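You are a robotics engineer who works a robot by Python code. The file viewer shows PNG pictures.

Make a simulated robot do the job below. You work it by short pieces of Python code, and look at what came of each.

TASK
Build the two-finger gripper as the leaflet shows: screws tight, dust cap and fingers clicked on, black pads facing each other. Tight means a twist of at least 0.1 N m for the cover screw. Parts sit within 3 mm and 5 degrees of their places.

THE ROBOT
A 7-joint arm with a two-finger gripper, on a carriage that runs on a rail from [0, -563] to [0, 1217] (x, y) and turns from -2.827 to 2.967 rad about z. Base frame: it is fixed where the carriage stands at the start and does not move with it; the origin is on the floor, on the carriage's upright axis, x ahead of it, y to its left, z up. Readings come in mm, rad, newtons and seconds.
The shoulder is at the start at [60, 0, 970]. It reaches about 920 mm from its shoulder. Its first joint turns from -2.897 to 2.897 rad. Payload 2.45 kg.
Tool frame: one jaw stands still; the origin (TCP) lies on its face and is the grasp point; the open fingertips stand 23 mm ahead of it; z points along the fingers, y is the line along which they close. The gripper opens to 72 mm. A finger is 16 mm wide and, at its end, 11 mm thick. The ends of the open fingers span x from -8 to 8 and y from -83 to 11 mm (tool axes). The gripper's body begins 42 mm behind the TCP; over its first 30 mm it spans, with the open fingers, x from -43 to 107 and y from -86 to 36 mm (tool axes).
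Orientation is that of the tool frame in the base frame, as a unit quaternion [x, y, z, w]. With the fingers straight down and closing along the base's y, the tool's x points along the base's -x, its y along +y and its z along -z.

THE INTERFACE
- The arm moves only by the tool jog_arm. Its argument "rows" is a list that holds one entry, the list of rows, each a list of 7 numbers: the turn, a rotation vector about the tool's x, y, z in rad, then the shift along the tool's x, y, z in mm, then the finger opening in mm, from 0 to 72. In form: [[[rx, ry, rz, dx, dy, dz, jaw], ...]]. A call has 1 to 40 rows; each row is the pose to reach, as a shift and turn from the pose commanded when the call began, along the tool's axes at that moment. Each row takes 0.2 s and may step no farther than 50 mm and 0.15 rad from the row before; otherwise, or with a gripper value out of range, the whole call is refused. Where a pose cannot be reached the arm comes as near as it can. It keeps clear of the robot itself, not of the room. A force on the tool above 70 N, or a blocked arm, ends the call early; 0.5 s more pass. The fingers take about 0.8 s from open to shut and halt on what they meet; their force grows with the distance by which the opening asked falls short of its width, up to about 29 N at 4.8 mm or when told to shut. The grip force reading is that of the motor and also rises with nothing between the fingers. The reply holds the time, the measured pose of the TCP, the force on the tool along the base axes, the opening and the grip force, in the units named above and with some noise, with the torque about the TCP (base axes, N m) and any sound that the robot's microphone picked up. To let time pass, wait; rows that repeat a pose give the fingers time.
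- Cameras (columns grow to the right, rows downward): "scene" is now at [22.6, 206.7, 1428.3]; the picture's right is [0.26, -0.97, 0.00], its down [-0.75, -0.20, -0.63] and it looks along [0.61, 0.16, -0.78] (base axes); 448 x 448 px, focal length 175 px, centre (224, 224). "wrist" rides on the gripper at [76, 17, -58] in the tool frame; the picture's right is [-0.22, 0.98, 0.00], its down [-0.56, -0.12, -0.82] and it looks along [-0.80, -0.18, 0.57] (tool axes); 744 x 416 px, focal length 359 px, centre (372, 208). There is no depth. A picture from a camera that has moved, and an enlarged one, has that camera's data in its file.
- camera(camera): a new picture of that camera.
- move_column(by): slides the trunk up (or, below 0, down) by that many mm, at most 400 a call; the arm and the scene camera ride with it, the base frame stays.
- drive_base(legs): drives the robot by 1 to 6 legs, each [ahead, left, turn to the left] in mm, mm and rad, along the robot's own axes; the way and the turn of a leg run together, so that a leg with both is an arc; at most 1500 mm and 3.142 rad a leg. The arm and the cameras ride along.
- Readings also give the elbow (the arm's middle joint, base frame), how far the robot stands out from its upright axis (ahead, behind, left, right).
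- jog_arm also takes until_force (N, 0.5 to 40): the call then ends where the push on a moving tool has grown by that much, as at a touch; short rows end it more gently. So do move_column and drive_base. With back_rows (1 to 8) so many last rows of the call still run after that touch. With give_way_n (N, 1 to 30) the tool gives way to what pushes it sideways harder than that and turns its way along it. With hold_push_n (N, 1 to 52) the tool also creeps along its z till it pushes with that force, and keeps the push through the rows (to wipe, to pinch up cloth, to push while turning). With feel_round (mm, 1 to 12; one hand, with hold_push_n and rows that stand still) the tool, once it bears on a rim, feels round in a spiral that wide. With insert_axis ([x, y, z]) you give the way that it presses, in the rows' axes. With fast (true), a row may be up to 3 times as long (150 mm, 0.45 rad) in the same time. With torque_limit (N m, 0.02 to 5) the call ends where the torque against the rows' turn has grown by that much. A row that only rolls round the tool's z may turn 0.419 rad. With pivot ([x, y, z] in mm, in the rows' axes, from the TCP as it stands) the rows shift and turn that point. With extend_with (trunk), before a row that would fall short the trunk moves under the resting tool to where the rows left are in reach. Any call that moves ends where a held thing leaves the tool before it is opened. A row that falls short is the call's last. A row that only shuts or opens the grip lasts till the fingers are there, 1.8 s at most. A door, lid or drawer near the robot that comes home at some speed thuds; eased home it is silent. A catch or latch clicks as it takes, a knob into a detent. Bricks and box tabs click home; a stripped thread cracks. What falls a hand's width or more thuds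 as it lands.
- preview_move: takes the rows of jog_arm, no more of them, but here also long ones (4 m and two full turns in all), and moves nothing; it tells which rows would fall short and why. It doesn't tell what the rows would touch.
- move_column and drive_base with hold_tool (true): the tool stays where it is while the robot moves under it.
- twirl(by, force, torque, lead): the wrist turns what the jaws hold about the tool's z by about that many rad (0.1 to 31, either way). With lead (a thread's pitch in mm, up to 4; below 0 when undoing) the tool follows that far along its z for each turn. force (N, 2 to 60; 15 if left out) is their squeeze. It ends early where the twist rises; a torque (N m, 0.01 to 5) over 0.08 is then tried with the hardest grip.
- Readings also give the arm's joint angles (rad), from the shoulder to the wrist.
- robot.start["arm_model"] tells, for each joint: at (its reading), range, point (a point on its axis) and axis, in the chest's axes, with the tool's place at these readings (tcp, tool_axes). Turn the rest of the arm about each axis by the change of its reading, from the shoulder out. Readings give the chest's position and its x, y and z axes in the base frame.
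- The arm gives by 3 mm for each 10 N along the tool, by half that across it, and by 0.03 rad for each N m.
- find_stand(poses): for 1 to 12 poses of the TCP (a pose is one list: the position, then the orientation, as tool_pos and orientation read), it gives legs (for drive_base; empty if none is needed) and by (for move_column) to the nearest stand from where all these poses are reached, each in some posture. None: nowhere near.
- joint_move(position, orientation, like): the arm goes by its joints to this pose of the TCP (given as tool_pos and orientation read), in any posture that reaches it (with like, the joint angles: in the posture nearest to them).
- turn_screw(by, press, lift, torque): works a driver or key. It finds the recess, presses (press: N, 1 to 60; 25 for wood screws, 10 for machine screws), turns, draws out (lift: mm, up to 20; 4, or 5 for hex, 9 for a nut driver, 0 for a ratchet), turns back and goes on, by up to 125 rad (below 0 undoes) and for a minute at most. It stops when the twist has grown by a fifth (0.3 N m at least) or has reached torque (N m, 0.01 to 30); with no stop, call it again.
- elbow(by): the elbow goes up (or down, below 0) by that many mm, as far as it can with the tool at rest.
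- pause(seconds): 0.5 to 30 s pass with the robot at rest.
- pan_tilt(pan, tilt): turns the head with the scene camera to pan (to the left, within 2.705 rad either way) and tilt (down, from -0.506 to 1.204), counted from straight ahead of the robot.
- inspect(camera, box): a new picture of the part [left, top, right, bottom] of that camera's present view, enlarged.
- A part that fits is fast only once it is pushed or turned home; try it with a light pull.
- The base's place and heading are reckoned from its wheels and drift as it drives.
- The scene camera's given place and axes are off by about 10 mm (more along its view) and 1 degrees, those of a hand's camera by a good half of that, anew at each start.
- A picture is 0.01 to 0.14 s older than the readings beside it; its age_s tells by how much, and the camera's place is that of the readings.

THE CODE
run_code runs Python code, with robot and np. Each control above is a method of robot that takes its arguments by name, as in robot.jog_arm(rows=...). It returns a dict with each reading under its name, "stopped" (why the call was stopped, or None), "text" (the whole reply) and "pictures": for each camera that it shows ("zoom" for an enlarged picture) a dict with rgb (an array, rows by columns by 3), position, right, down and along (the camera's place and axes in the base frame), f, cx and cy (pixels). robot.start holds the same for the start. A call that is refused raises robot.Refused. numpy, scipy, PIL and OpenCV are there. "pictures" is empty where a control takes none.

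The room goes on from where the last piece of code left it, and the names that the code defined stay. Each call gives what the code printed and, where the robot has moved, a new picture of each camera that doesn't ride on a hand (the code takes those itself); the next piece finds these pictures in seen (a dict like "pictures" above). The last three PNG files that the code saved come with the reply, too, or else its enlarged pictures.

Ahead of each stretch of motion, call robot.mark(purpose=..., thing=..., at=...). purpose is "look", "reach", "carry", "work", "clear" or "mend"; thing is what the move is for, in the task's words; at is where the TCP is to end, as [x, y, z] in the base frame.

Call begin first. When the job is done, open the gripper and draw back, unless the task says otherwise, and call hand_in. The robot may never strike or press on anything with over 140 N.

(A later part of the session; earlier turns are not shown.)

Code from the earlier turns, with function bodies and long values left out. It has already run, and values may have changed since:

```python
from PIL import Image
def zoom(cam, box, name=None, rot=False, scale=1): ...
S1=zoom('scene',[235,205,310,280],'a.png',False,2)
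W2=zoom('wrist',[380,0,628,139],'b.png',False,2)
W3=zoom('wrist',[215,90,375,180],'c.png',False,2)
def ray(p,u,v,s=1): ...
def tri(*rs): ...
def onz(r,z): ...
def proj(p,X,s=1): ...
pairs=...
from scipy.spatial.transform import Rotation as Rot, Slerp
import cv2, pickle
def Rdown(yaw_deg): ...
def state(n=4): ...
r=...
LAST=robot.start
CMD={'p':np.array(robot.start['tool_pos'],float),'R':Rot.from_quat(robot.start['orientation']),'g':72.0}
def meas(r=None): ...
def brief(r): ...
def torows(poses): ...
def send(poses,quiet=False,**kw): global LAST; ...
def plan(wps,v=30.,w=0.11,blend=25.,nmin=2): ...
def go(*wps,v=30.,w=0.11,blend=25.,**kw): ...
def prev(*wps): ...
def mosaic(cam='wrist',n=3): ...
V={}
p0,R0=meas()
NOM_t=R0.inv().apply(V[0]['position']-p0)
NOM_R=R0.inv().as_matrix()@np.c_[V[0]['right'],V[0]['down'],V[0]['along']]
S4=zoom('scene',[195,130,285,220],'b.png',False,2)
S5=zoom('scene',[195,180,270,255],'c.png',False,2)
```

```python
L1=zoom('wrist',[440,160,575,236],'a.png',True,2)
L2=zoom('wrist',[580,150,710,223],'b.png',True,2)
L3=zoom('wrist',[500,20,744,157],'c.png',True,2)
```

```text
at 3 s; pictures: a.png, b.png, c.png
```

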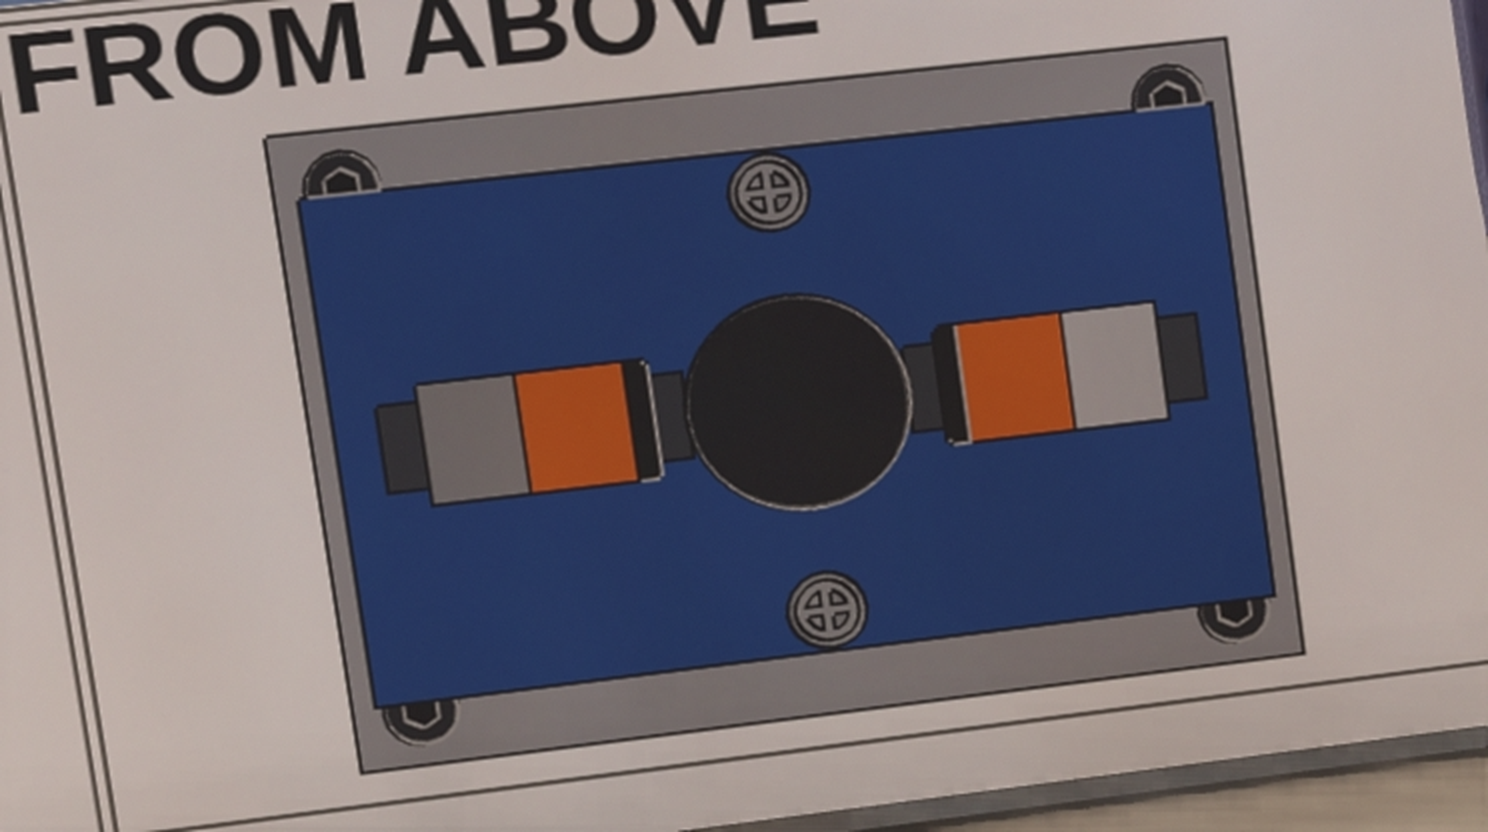

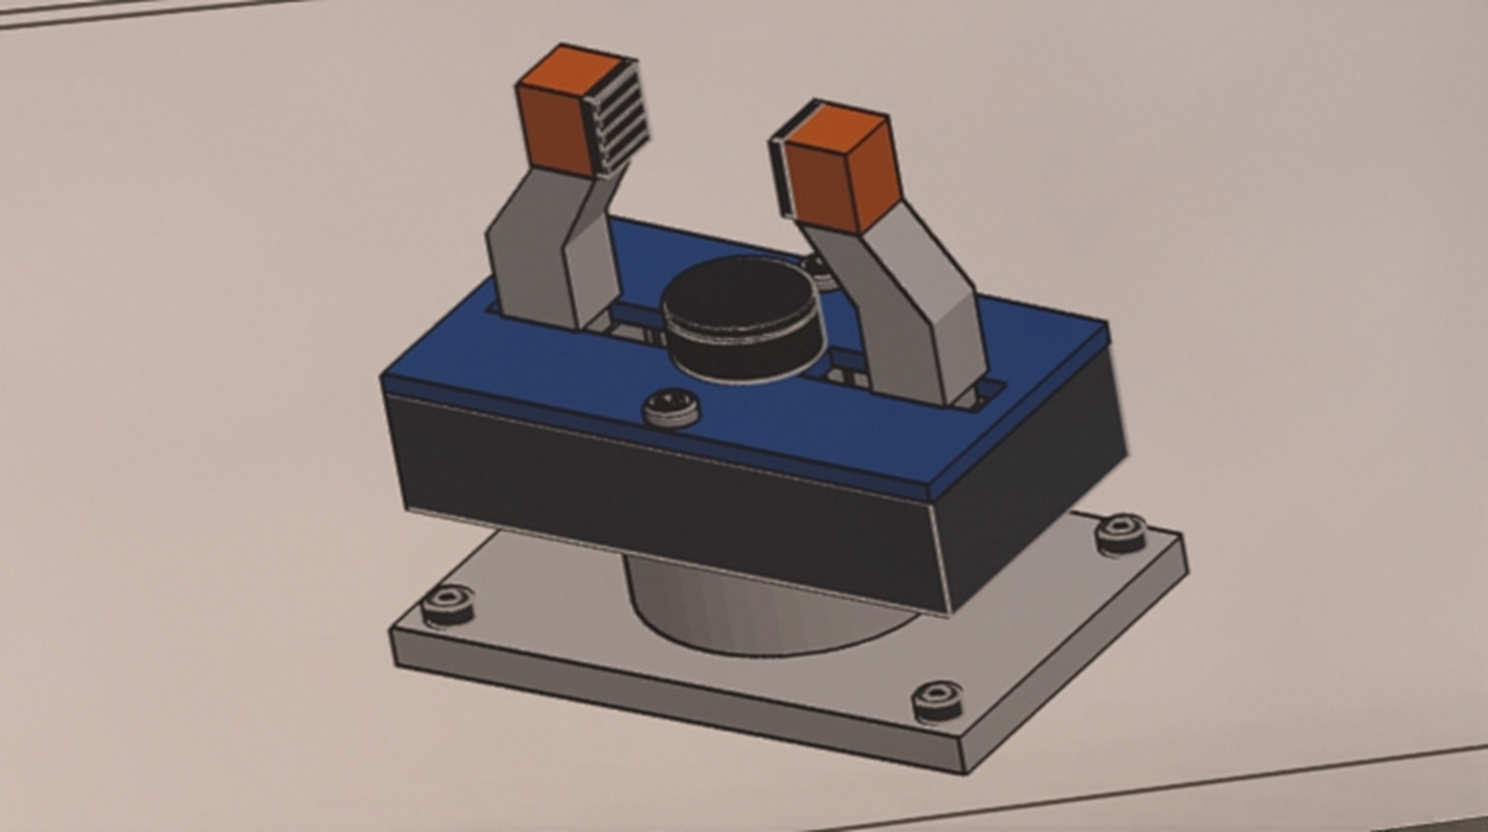

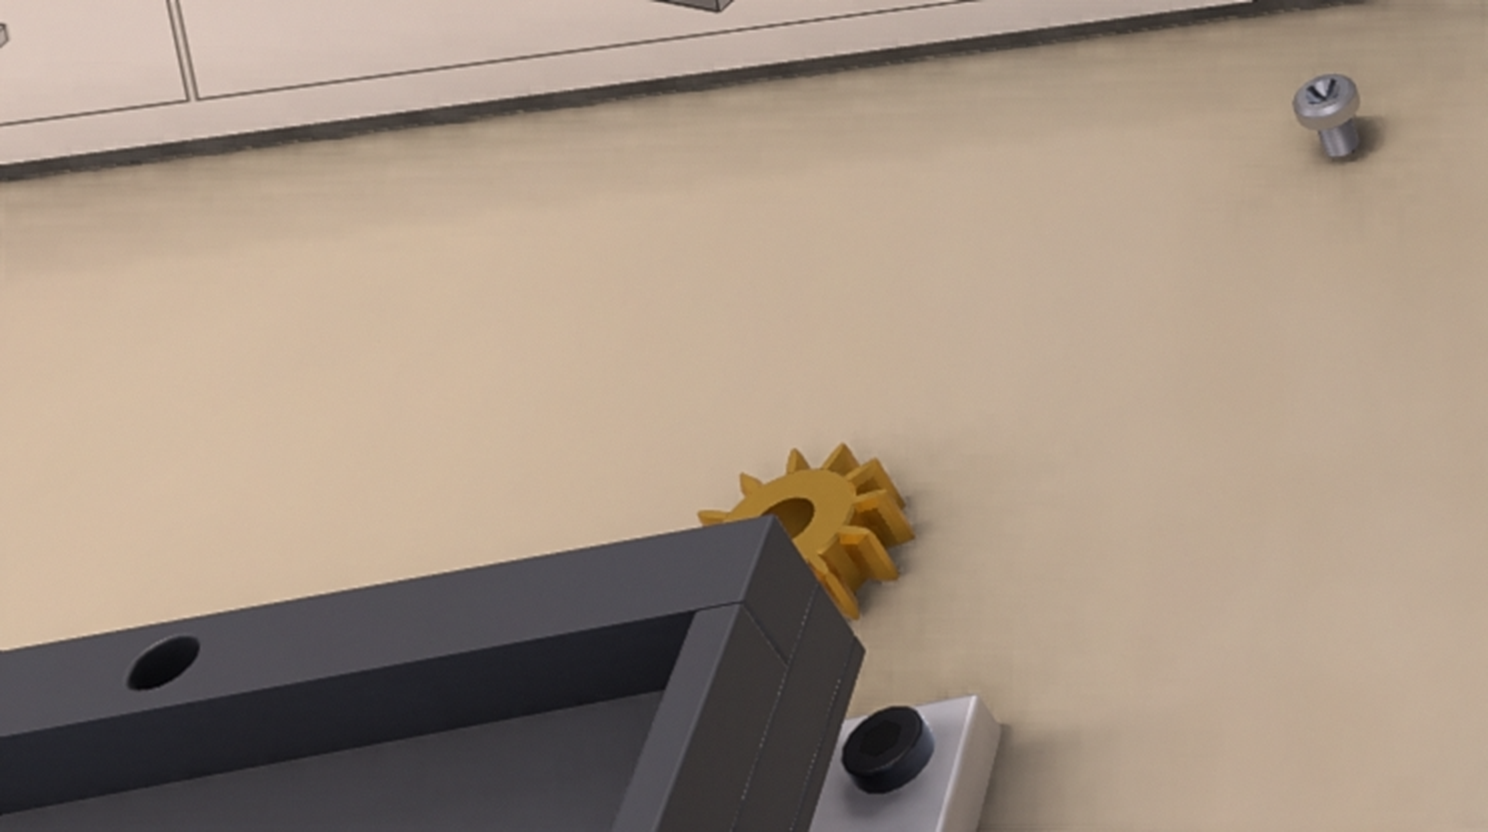

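```python
L4=zoom('wrist',[510,228,660,312],'a.png',True,2)
L5=zoom('wrist',[540,305,744,400],'b.png',True,2)
L6=zoom('wrist',[620,222,744,312],'c.png',True,2)
L7=zoom('wrist',[430,240,560,322])
H1=zoom('wrist',[250,20,490,154])
```

```text
at 3 s; pictures: a.png, b.png, c.png
```

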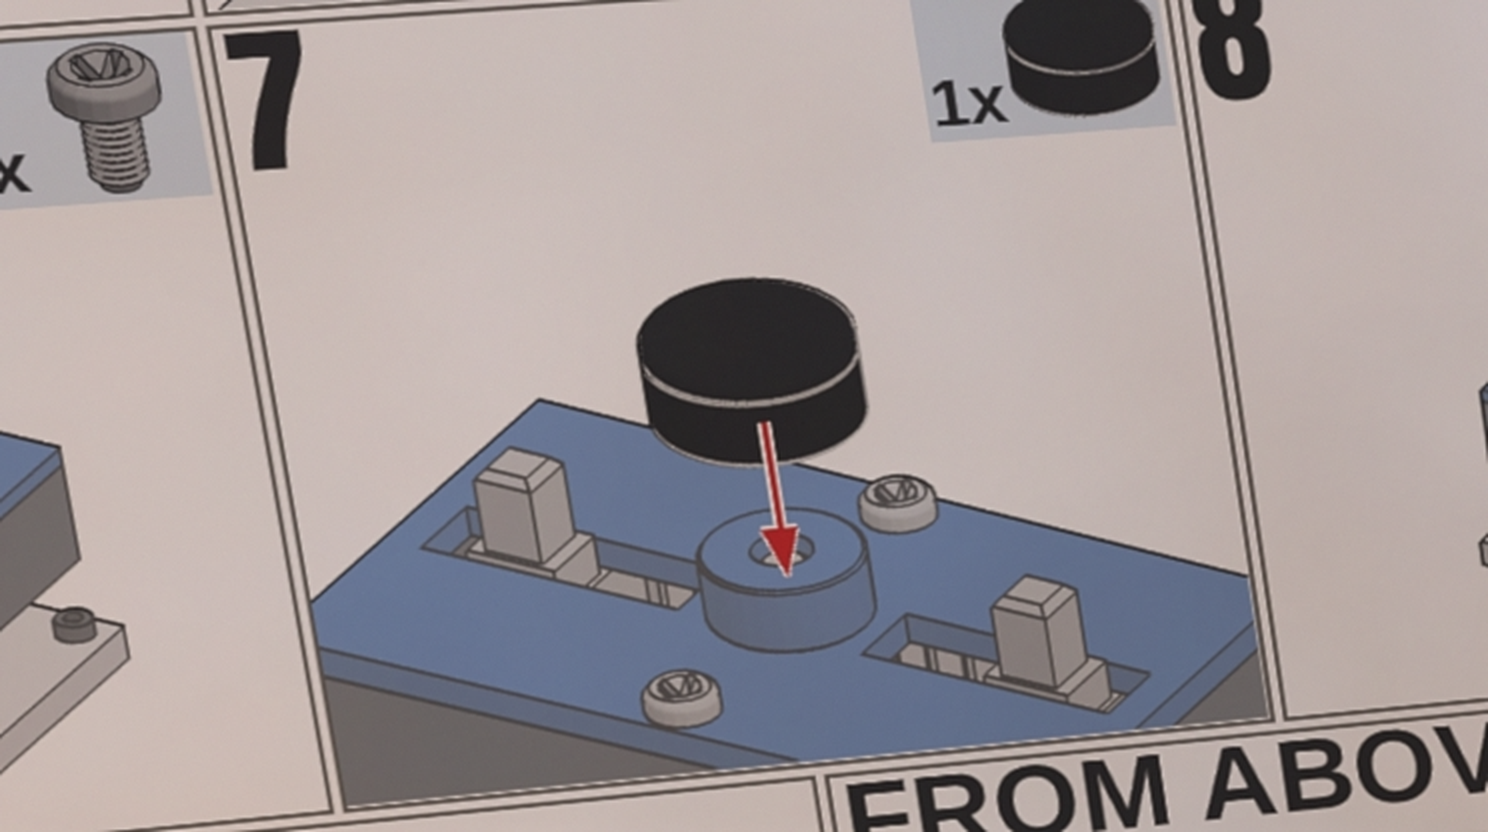

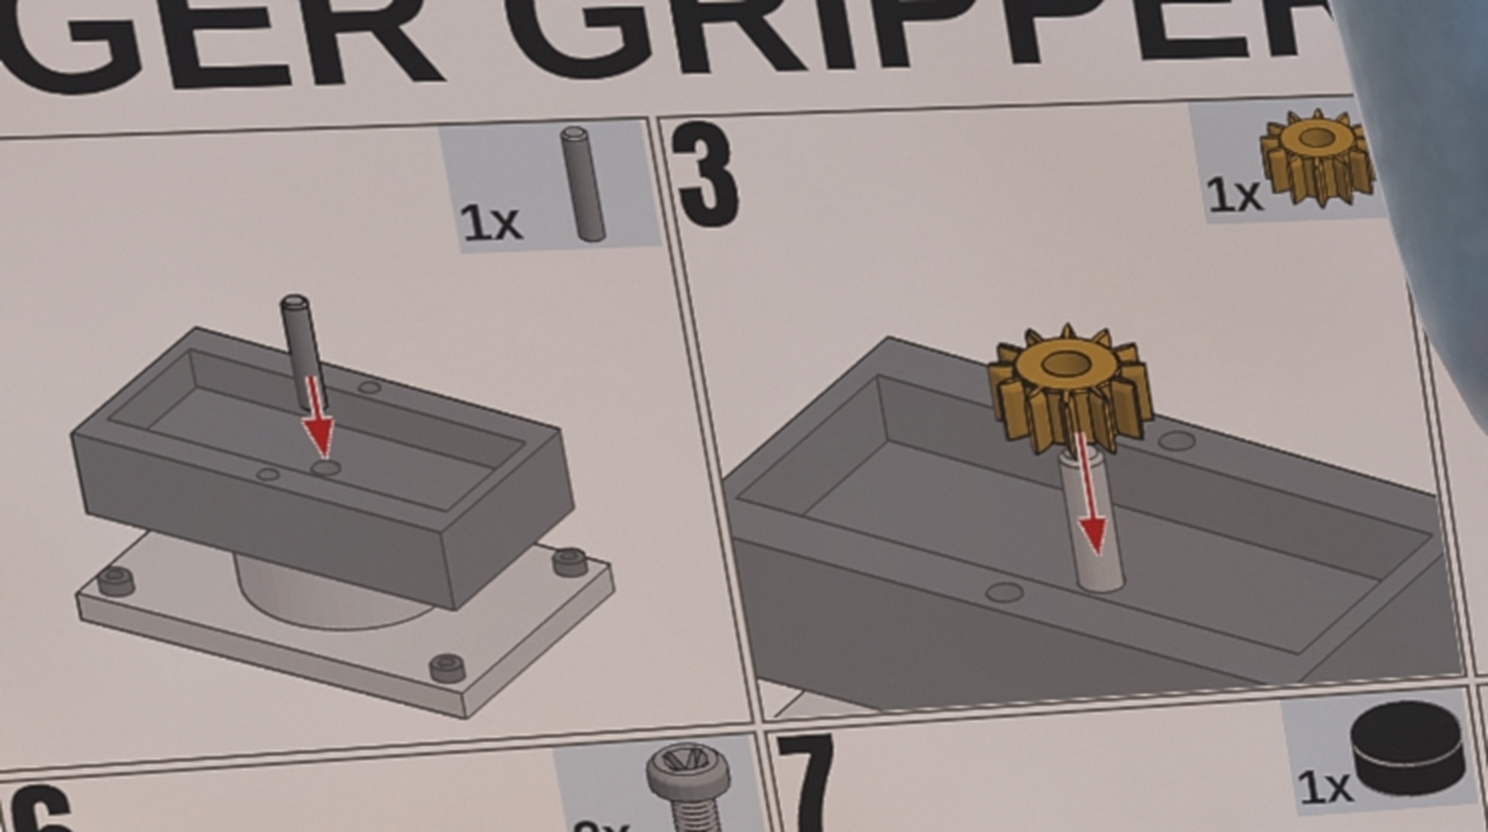

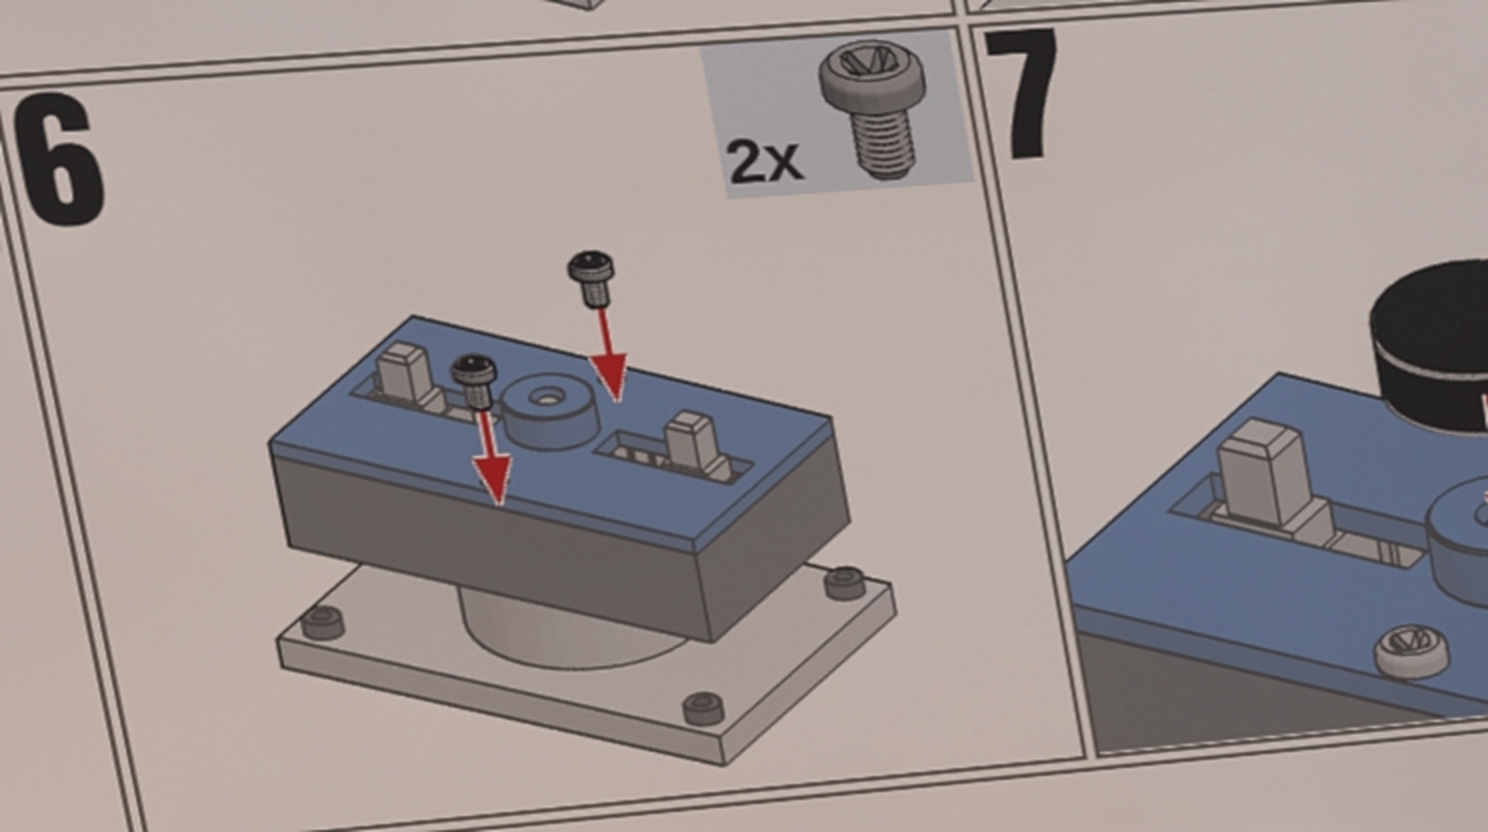

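```python
def show(z,name,rot=False,s=2):
    im=Image.fromarray(z['rgb'])
    if rot: im=im.rotate(180)
    im.resize((int(im.width*s),int(im.height*s)),Image.LANCZOS).save(name)
def crop(P,box,W=744):
    """box in the picture's own px; returns a picture dict of width W"""
    l,t,r,b=box; k=W/(r-l); Hh=int(round((b-t)*k))
    M=np.array([[k,0,-k*(l-0.5)-0.5],[0,k,-k*(t-0.5)-0.5]])
    d=dict(P); d.update(rgb=cv2.warpAffine(P['rgb'],M,(W,Hh),flags=cv2.INTER_CUBIC),f=P['f']*k,cx=(P['cx']-l)*k,cy=(P['cy']-t)*k); return d
show(H1,'a.png')
F1=zoom('wrist',[140,110,560,345],'b.png',False,2)
show(L3,'c.png')
print({k:v for k,v in S5.items() if k!='rgb'}); print(LAST['text'])
```

```text
{'position': array([  22.7,  206.7, 1428.4]), 'right': array([ 0.26, -0.97,  0.  ]), 'down': array([-0.75, -0.2 , -0.63]), 'along': array([ 0.61,  0.16, -0.78]), 'f': 1047.9, 'cx': 173.2, 'cy': 262.8, 'age_s': 0.047}
t: 2.6
tool_pos: [499.3, 88.3, 978.7]
orientation: [0.0, 1.0, 0.0, -0.001]
force: [0.3, 1.1, -0.3]
moment: [-0.01, -0.01, 0.01]
finger_gap: 40.8
grasp_force: 0.1
joint angles: [-0.239, 0.351, -0.051, 1.915, -0.251, 1.026, -0.098]
elbow: [230.3, 41.1, 1338.1]
joints allow a turn about the tool's z of: [5.236, -3.491]
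trunk travel left (down, up): [-453.0, 137.0]
robot x, y, heading: [-1.3, 1.5, 0.0]
stands out: [556.0, 228.0, 1427.0, 773.0]
chest position: [1.2, -0.0, 969.9]
chest axes: [[1.0, 0.0, 0.0], [0.0, 1.0, 0.0], [0.0, 0.0, 1.0]]
head pan, tilt: [0.262, 0.89]
at 3 s; pictures: a.png, b.png, c.png
```

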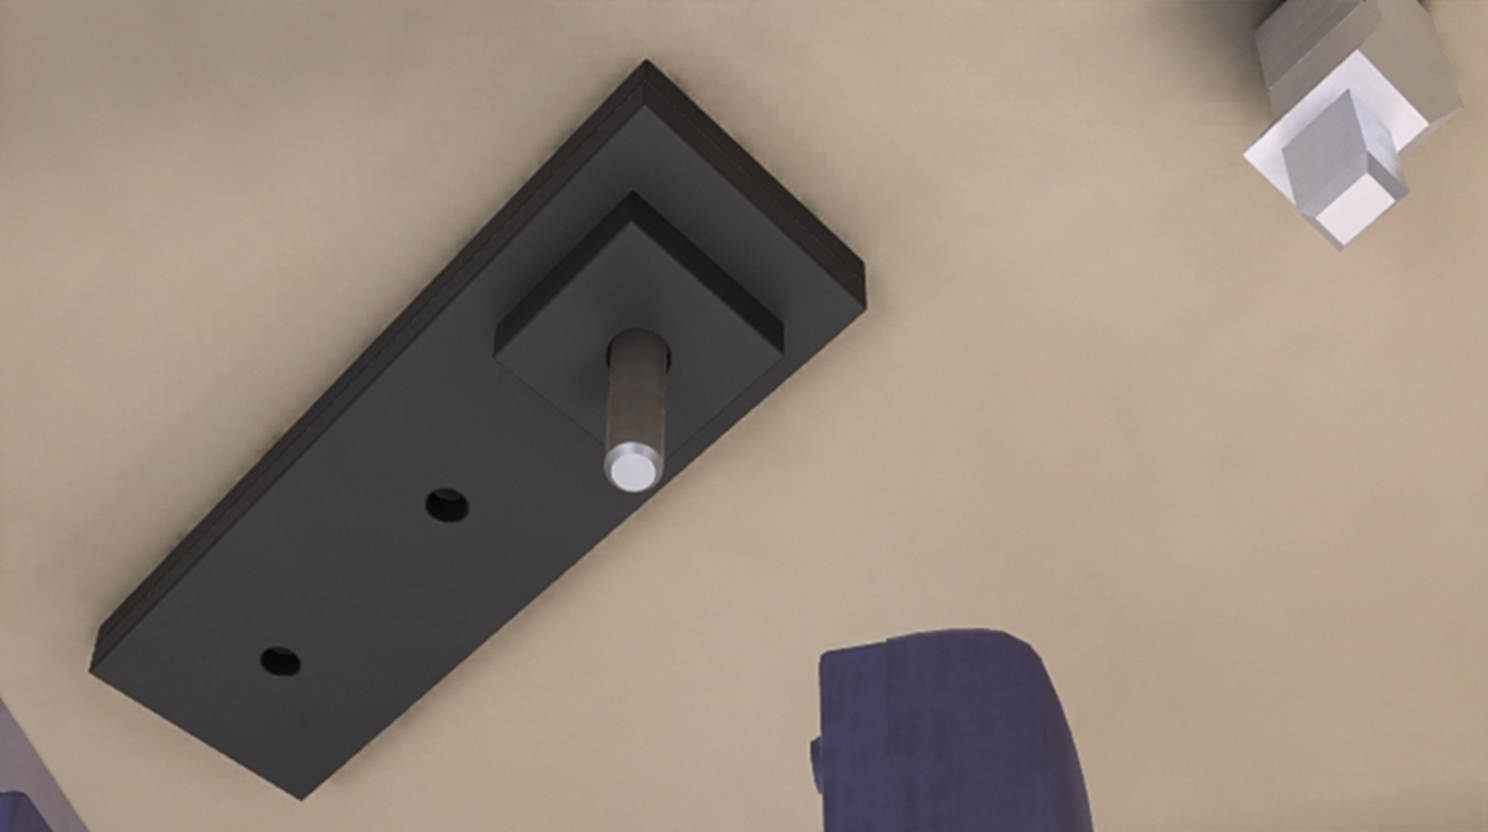

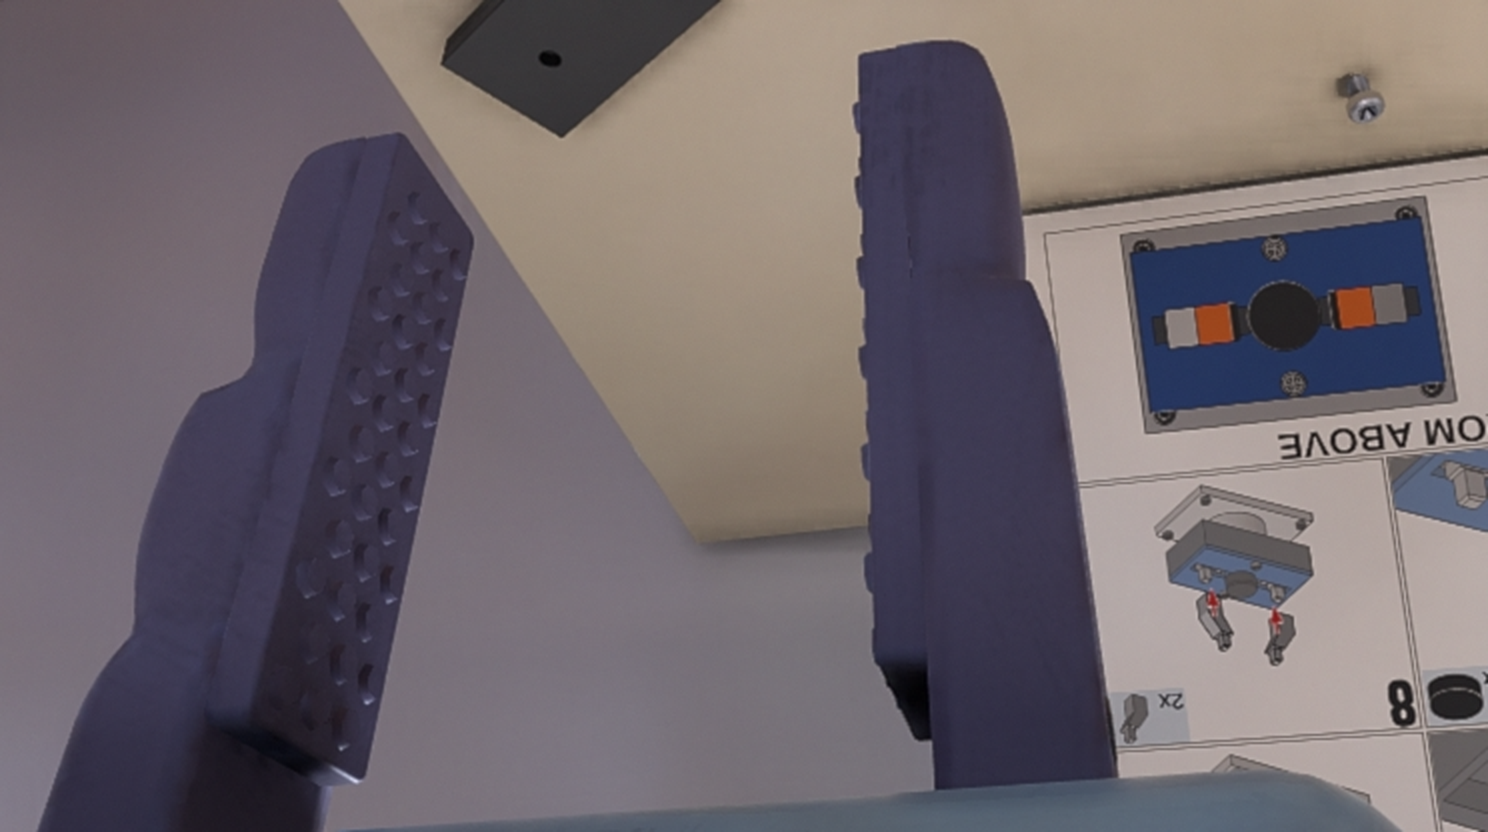

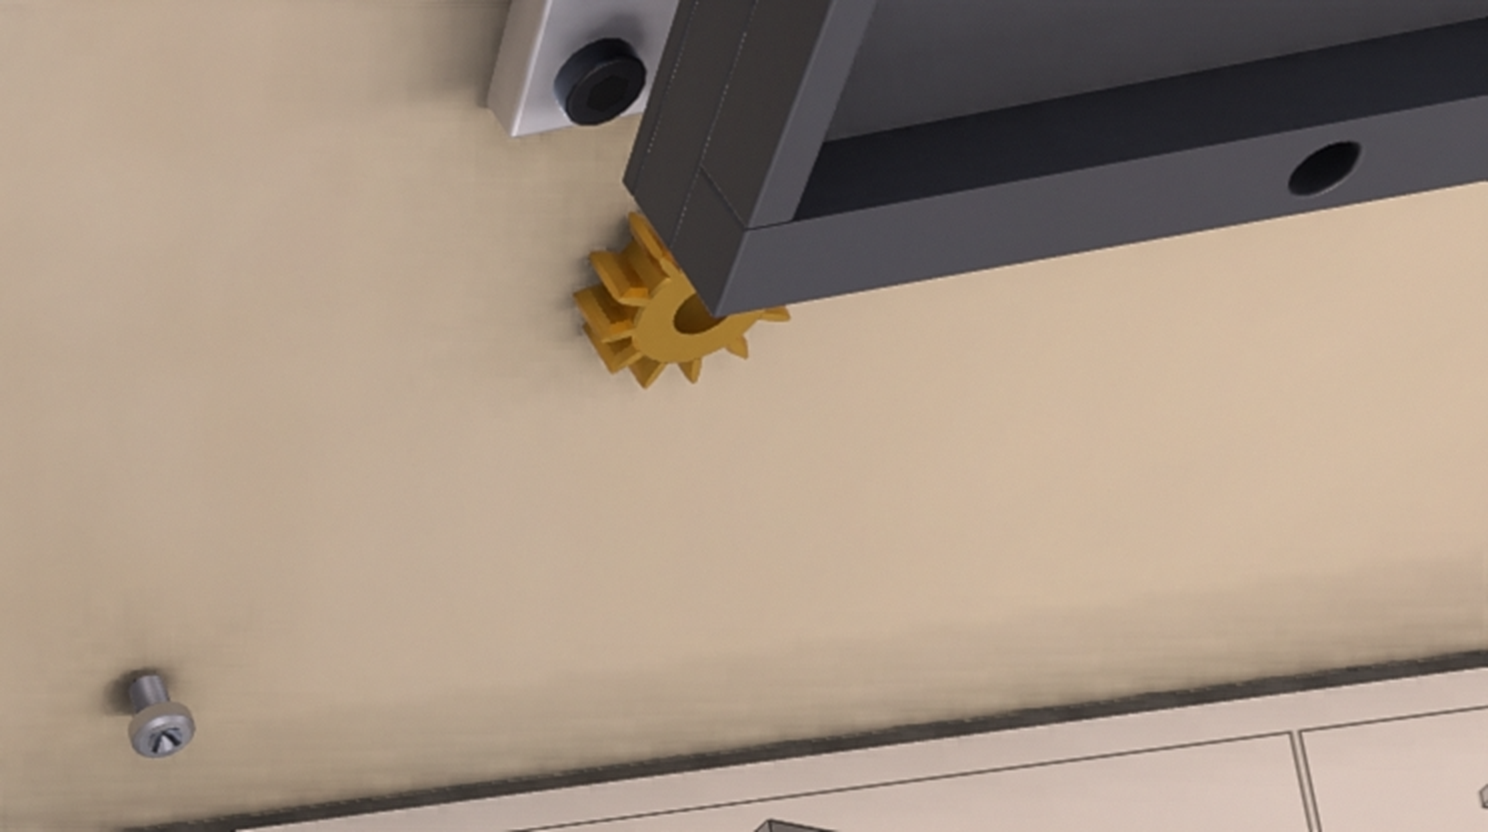

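```python
F0=crop(V[0],(150,450,1300,1093)); show(F0,'a.png')
SM=mosaic('scene',4)
def sift_matches(A,B,maskA=None,maskB=None,ratio=0.7):
    s=cv2.SIFT_create(6000)
    ka,da=s.detectAndCompute(cv2.cvtColor(A['rgb'],cv2.COLOR_RGB2GRAY),maskA)
    kb,db=s.detectAndCompute(cv2.cvtColor(B['rgb'],cv2.COLOR_RGB2GRAY),maskB)
    m=cv2.BFMatcher().knnMatch(da,db,k=2)
    out=[]
    for a,b in m:
        if a.distance<ratio*b.distance:
            pa=np.array(ka[a.queryIdx].pt)+0.25;pb=np.array(kb[a.trainIdx].pt)+0.25
            X,e=tri(ray(A,*pa),ray(B,*pb))
            if e[0]<14 and 350<X[0]<900 and 750<X[2]<1150 and (X-A['position'])@A['along']>130: out.append((pa,pb,X,e[0]))
    return out
m01=sift_matches(V[0],V[1]); m1s=sift_matches(V[1],S4); m0s=sift_matches(V[0],S4)
for m in (m01,m1s,m0s):
    print(len(m)); print(np.array([[*x[2],x[3]] for x in m])[::max(1,len(m)//8)])
for X in ([8,0,23],[8,-40.8,23],[-8,-40.8,23]):
    p,R=meas(); print(proj(F1,p+R.apply(X),2))
```

```text
133
[[465.91  82.2  988.09   5.06]
 [815.63 149.44 841.01   0.74]
 [775.74 317.7  758.85   0.44]
 [783.2  326.05 769.48   0.49]
 [859.05 319.26 903.85   0.89]
 [804.6  341.54 809.51   0.36]
 [838.32 344.45 865.81   0.7 ]
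 [849.2  350.06 884.5    0.75]
 [856.12 399.32 893.78   0.72]]
71
[[613.26 104.78 856.72   4.59]
 [862.45 179.1  867.51  12.5 ]
 [677.61 180.45 868.69   2.59]
 [879.96 225.55 896.09  12.58]
 [858.58 288.33 791.94  10.1 ]
 [888.99 308.83 893.2   12.25]
 [887.9  333.45 884.37  11.32]
 [850.88 374.65 784.93   9.03]
 [894.54 371.11 899.36  11.23]]
122
[[ 463.14  133.48  983.19    5.49]
 [ 666.98  191.85  884.22    1.66]
 [ 815.36  308.38 1002.12   10.57]
 [ 775.12  345.05  958.81   11.13]
 [ 832.7   397.32  992.57   12.73]
 [ 860.01  412.01 1017.58   12.91]
 [ 767.3   440.51  895.6    13.62]
 [ 876.76  465.31 1011.88   13.64]
 [ 884.82  492.57 1004.57   13.94]]
[771.18  -9.73]
[316.09  72.46]
[404.43 193.29]
at 3 s; pictures: a.png
```

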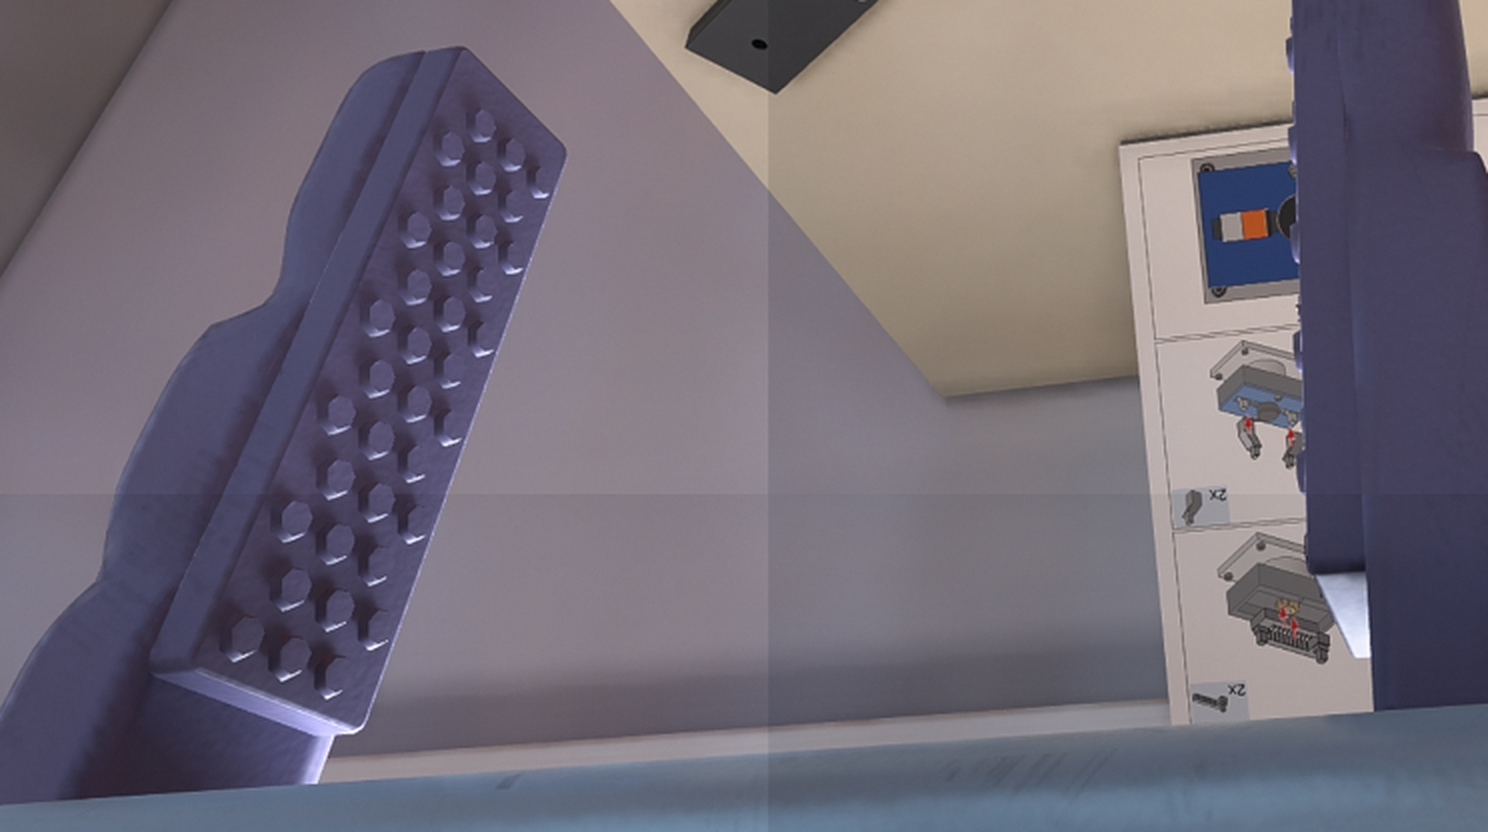

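```python
from scipy.optimize import least_squares
from scipy.sparse import lil_matrix
NOM_R=Rot.from_matrix(NOM_R).as_matrix()
def vkey(P): return ('s',) if P['position'][2]>1300 and P['position'][0]<100 and abs(P['position'][1]-206.7)<1 and abs(P['position'][2]-1428.3)<1 else tuple(np.round(P['position'],1))
def nomR(P): return Rot.from_matrix(np.c_[P['right'],P['down'],P['along']]).as_matrix()
def toolpose(P):
    Rt=nomR(P)@NOM_R.T; return P['position']-Rt@NOM_t,Rt
def nrm(P,u,v,s=2): return np.array([(u/s-P['cx'])/P['f'],(v/s-P['cy'])/P['f']])
VIEWS={};OBS={};TOBS=[]
def ob(name,P,u,v,s=2,sig=0.0007):
    k=vkey(P); VIEWS.setdefault(k,{kk:P[kk] for kk in ('position','right','down','along')})
    OBS.setdefault(name,{})[k]=(nrm(P,u,v,s),sig)
CAL={'w':np.zeros(6),'s':np.zeros(6),'v':{},'fing':np.array([7.8,23,-23,0.3,0.3]),'pts':{},'fs':np.zeros(2)}
def campose(P,w=None,s=None,dv=None):
    w=CAL['w'] if w is None else w; s=CAL['s'] if s is None else s
    k=vkey(P)
    if k==('s',):
        return P['position']+s[:3],nomR(P)@Rot.from_rotvec(s[3:]).as_matrix()
    if dv is None: dv=CAL['v'].get(k,np.zeros(6))
    p,Rt=toolpose(P); p=p+dv[:3]; Rt=Rot.from_rotvec(dv[3:]).as_matrix()@Rt
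    return p+Rt@(NOM_t+w[:3]),Rt@NOM_R@Rot.from_rotvec(w[3:]).as_matrix()
def C(P):
    c,R=campose(P); d=dict(P); d.update(position=c,right=R[:,0],down=R[:,1],along=R[:,2],f=P['f']*(1+CAL['fs'][int(vkey(P)==('s',))])); return d
def CT(P):
    R=NOM_R@Rot.from_rotvec(CAL['w'][3:]).as_matrix(); d=dict(P); d.update(position=NOM_t+CAL['w'][:3],right=R[:,0],down=R[:,1],along=R[:,2],f=P['f']*(1+CAL['fs'][0])); return d
SAMEZ=[];PRIOR=[]
def BA(verbose=True,sf=0.0005):
    names=[n for n in OBS if len(OBS[n])>=2]; vs=[k for k in VIEWS if k!=('s',)]
    X0=[]
    for n in names:
        if n in CAL['pts']: X0.append(CAL['pts'][n]); continue
        rs=[]
        for k,(q,sg) in OBS[n].items():
            c,R=campose(VIEWS[k]); d=R@np.r_[q,1]; rs.append((c,d/np.linalg.norm(d)))
        X0.append(tri(*rs)[0])
    x0=np.r_[CAL['w'],CAL['s'],CAL['fing'],CAL['fs'],np.concatenate([CAL['v'].get(k,np.zeros(6)) for k in vs]),np.concatenate(X0)]
    o=19+6*len(vs); allv=vs+[('s',)]
    I=np.array([(i,allv.index(k)) for i,n in enumerate(names) for k in OBS[n]])
    Q=np.array([q for n in names for q,sg in OBS[n].values()]); SG=np.array([sg for n in names for q,sg in OBS[n].values()])
    TP=[toolpose(VIEWS[k]) for k in vs]; Tp=np.array([t[0] for t in TP]);TR=np.array([t[1] for t in TP]); Sn=nomR(VIEWS[('s',)])
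    def f(x):
        w=x[:6];s=x[6:12];fg=x[12:17];fs=x[17:19];dv=x[19:o].reshape(-1,6);X=x[o:].reshape(-1,3)
        Rw=NOM_R@Rot.from_rotvec(w[3:]).as_matrix(); cw=NOM_t+w[:3]
        Rt=Rot.from_rotvec(dv[:,3:]).as_matrix()@TR
        cs=np.r_[Tp+dv[:,:3]+Rt@cw,[VIEWS[('s',)]['position']+s[:3]]]; Rs=np.r_[Rt@Rw,[Sn@Rot.from_rotvec(s[3:]).as_matrix()]]
        d=np.einsum('nij,ni->nj',Rs[I[:,1]],X[I[:,0]]-cs[I[:,1]])
        e=(d[:,:2]/d[:,2:]*(1+fs[(I[:,1]==len(vs)).astype(int)])[:,None]-Q)/SG[:,None]
        e=e/(1+(e**2).sum(1,keepdims=True)/6)**0.35
        res=[e.ravel()]
        for q,sx,zi,gap,sg in TOBS:
            d=Rw.T@(np.array([sx*fg[0],fg[3] if gap is None else -gap-fg[4],fg[zi]])-cw); res.append((d[:2]/d[2]*(1+fs[0])-q)/sg)
        for grp in SAMEZ:
            zs=np.array([X[names.index(n),2] for n in grp if n in names]); 
            if len(zs)>1: res.append((zs-zs.mean())/0.1)
        for n,ax,val,sg in PRIOR: res.append([(X[names.index(n),ax]-val)/sg])
        res+=[w/[7,7,7,.012,.012,.012],s/[12,12,12,.02,.02,.02],(fg-[7.8,23,-23,0.3,0.3])/[.3,.3,3,.4,.4],fs/sf,(dv/[.3,.3,.3,.001,.001,.001]).ravel()]
        return np.concatenate(res)
    x=x0.copy(); sc=np.r_[[1,1,1,.002,.002,.002]*2,[1]*5,.002,.002,[1,1,1,.002,.002,.002]*len(vs),np.ones(len(x0)-o)]; lam=1e-3
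    for it in range(25):
        r0=f(x); J=np.empty((len(r0),len(x)))
        for j in range(len(x)):
            y=x.copy(); y[j]+=1e-4*sc[j]; J[:,j]=(f(y)-r0)/1e-4
        Hs=J.T@J
        while lam<1e6:
            dx=-np.linalg.solve(Hs+lam*np.eye(len(x)),J.T@r0)
            if (f(x+dx*sc)**2).sum()<(r0**2).sum(): x=x+dx*sc; lam/=5; break
            lam*=10
        if (r0**2).sum()-(f(x)**2).sum()<0.01: break
    sd=np.sqrt(np.diag(np.linalg.inv(Hs+1e-9*np.eye(len(x)))))*sc
    CAL.update(w=x[:6],s=x[6:12],fing=x[12:17],fs=x[17:19]); CAL['v'].update({k:x[19+6*i:25+6*i] for i,k in enumerate(vs)}); CAL['pts'].update({n:x[o+3*i:o+3*i+3] for i,n in enumerate(names)})
    e=np.linalg.norm(f(x)[:2*len(I)].reshape(-1,2),axis=1)
    CAL['err']={n:e[I[:,0]==i] for i,n in enumerate(names)}
    print('w',x[:3],np.degrees(x[3:6]),'sd',sd[:3],np.degrees(sd[3:6])); print('s',x[6:9],np.degrees(x[9:12]),'fing',x[12:17],'fs%',x[17:19]*100,'median err',np.median(e))
    if verbose:
        print('tool obs',f(x)[2*len(I):2*len(I)+2*len(TOBS)])
        for i,k in enumerate(vs): print('dv',np.array(k),x[19+6*i:22+6*i],np.degrees(x[22+6*i:25+6*i]))
        for i,n in enumerate(names):
            if not n.startswith('_'): print(n,x[o+3*i:o+3*i+3],'sd',sd[o+3*i:o+3*i+3],'err',e[I[:,0]==i])
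for k,(a,b) in pairs.items():
    if k in('cap top','pad far'): continue
    ob(k,*a);ob(k,*b)
for n,P,u,v in [('pin top',H1,633,472),('holder h1',H1,447,505),('holder h2',H1,281,661),('holder corner bottom',H1,647,59),('fingertop',H1,1356,209),
 ('hc2',H1,90,671),('hc2',W3,110,668),('hc2',S1,824,238),('hc3',H1,301,801),('hc3',W3,329,780),('hc3',S1,765,165),('hc4',H1,867,309),('hc4',W3,760,380),('hc4',S1,478,245),
 ('back hole',L3,1324,168),('back hole',W2,449,774),('back hole',S5,422,360),
 ('house top BR',L3,716,317),('house top BR',S5,573,378),('house top BL',W2,741,745),('house top BL',S5,282,325),('screw1',L3,164,740),('screw1',S5,686,293)]: ob(n,P,u,v)
SAMEZ[:]=[['holder h1','holder h2','hc2','hc3','hc4'],['back hole','front hole','house top FR','house top FL','house top BR','house top BL'],['holder corner bottom','plate FR bottom','plate FL bottom']]
TOBS[:]=[(nrm(H1,820,653),1,1,None,0.002),(nrm(F1,403,131),1,1,40.5,0.004),(nrm(F1,474,239),-1,1,40.5,0.004),(nrm(F1,362,785),-1,2,40.5,0.004),(nrm(F1,243,733),1,2,40.5,0.005),
 (nrm(F0,466,44),1,1,72,0.002),(nrm(F0,568,149),-1,1,72,0.002),(nrm(F0,363,733),-1,2,72,0.002),(nrm(F0,190,667),1,2,72,0.003),(nrm(F0,1308,572),1,2,None,0.003)]
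def addsift(A,B,m,tag,nmax=40):
    if len(m)<8: return
    pa=np.array([x[0] for x in m]);pb=np.array([x[1] for x in m])
    Hm,inl=cv2.findHomography(pa,pb,cv2.RANSAC,1.5); idx=np.where(inl.ravel())[0]; print(tag,len(idx))
    for i in idx[np.linspace(0,len(idx)-1,min(nmax,len(idx))).astype(int)]:
        n='_%s_%d_%d'%(vkey(A),*np.round(pa[i])); ob(n,A,*pa[i],1,0.5/A['f']); ob(n,B,*pb[i],1,0.5/B['f'])
addsift(V[0],V[1],m01,'01',60); addsift(V[0],S4,m0s,'0s',60); addsift(V[1],S4,m1s,'1s',30)
BA()
```

```text
01 113
0s 112
1s 65
w [ 6.3  -3.21 -2.88] [ 0.29  0.44 -0.05] sd [0.56 0.45 0.71] [0.15 0.12 0.13]
s [-4.64 -9.47  5.36] [0.14 0.82 0.36] fing [  7.71  23.07 -31.84   0.9    0.9 ] fs% [-0. -0.] median err 0.21362311769130365
tool obs [-0.5   0.39  0.48 -0.11  0.64 -0.48  1.13 -0.05  1.65 -2.31 -1.13 -0.36  0.23  0.23 -0.53  0.08  0.15  0.38 -0.21  0.87]
dv [ 271.   273.8 1161.2] [ 0.1  -0.03 -0.06] [0.01 0.01 0.01]
dv [ 425.9  107.  1038.8] [-0.14  0.02  0.09] [-0.   -0.01 -0.  ]
pin top [605.03  47.76 788.09] sd [1.39 0.93 1.76] err [1.28 0.18 0.34]
holder h1 [629.34  10.19 754.6 ] sd [1.28 1.04 1.58] err [0.42 0.25 0.12]
holder h2 [653.94 -27.49 754.6 ] sd [1.37 1.17 1.58] err [0.06 0.58 0.3 ]
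holder corner bottom [572.53  56.95 744.15] sd [1.22 0.92 1.68] err [1.29 0.54 0.1 ]
tip [472.53  -3.32 747.9 ] sd [1.31 1.35 2.07] err [0.58 0.31]
fingertop [579.04 142.4  799.44] sd [1.11 0.79 1.27] err [1.22 0.47 0.17]
handle hole [489.41 185.88 773.99] sd [2.03 0.96 3.07] err [0.25 0.12]
centre hole [570.53 308.11 799.95] sd [8.41 1.43 9.89] err [0.57 0.27]
front hole [544.77 308.41 808.66] sd [1.23 0.82 1.18] err [0.27 0.13]
house top FR [539.47 247.18 808.66] sd [1.15 0.81 1.18] err [0.65 0.3 ]
house top FL [538.51 369.82 808.66] sd [1.31 0.87 1.18] err [0.13 0.06]
plate FR bottom [530.64 244.19 744.15] sd [1.44 0.88 1.69] err [2.12 0.46]
plate FL bottom [530.43 373.23 744.15] sd [1.64 1.11 1.69] err [1.46 0.44]
hc2 [649.12 -59.85 754.6 ] sd [1.35 1.26 1.58] err [0.16 0.32 0.41]
hc3 [685.83 -36.45 754.59] sd [1.5  1.24 1.58] err [0.11 0.5  0.91]
hc4 [609.43  80.51 754.59] sd [1.24 0.9  1.57] err [0.15 0.53 0.45]
back hole [605.13 308.84 808.65] sd [1.31 0.89 1.17] err [0.25 0.29 0.39]
house top BR [611.19 247.32 808.66] sd [1.25 0.82 1.18] err [0.17 0.49]
house top BL [610.32 370.56 808.66] sd [1.51 0.93 1.18] err [0.36 0.76]
screw1 [726.03 210.56 757.19] sd [2.68 1.23 2.48] err [0.27 0.71]
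at 3 s; pictures: none, as the robot has not moved
```

```python
robot.mark(purpose='reach',thing='shaft pin',at=[605,53,799])
go(([598,56,865],None,24),([605,54,831],None,22))
V[2]=mosaic()
H2=zoom('wrist',[220,10,480,155],'a.png')
for n in ('pin top','holder h1','holder h2','hc4'): print(n,proj(C(H2),CAL['pts'][n],2))
show(V[2],'b.png',s=2/3)
```

```text
t 4.8 pos [606.2  53.3 830.2] cmd [605.  54. 831.] rot err [ 0.23 -0.11  0.11] F [0.7, -0.1, 0.0] M [0.0, -0.02, 0.01] gap 23.5 gf 0.1 stop None
    joint angles: [-0.12, 0.77, -0.037, 1.672, -0.166, 0.813, -0.155] | joints allow a turn about the tool's z of: [5.061, -3.491]
pin top [825.6  534.35]
holder h1 [457.35 585.05]
holder h2 [183.58 849.96]
hc4 [1293.4  194. ]
at 5 s; pictures: scene, a.png, b.png
```

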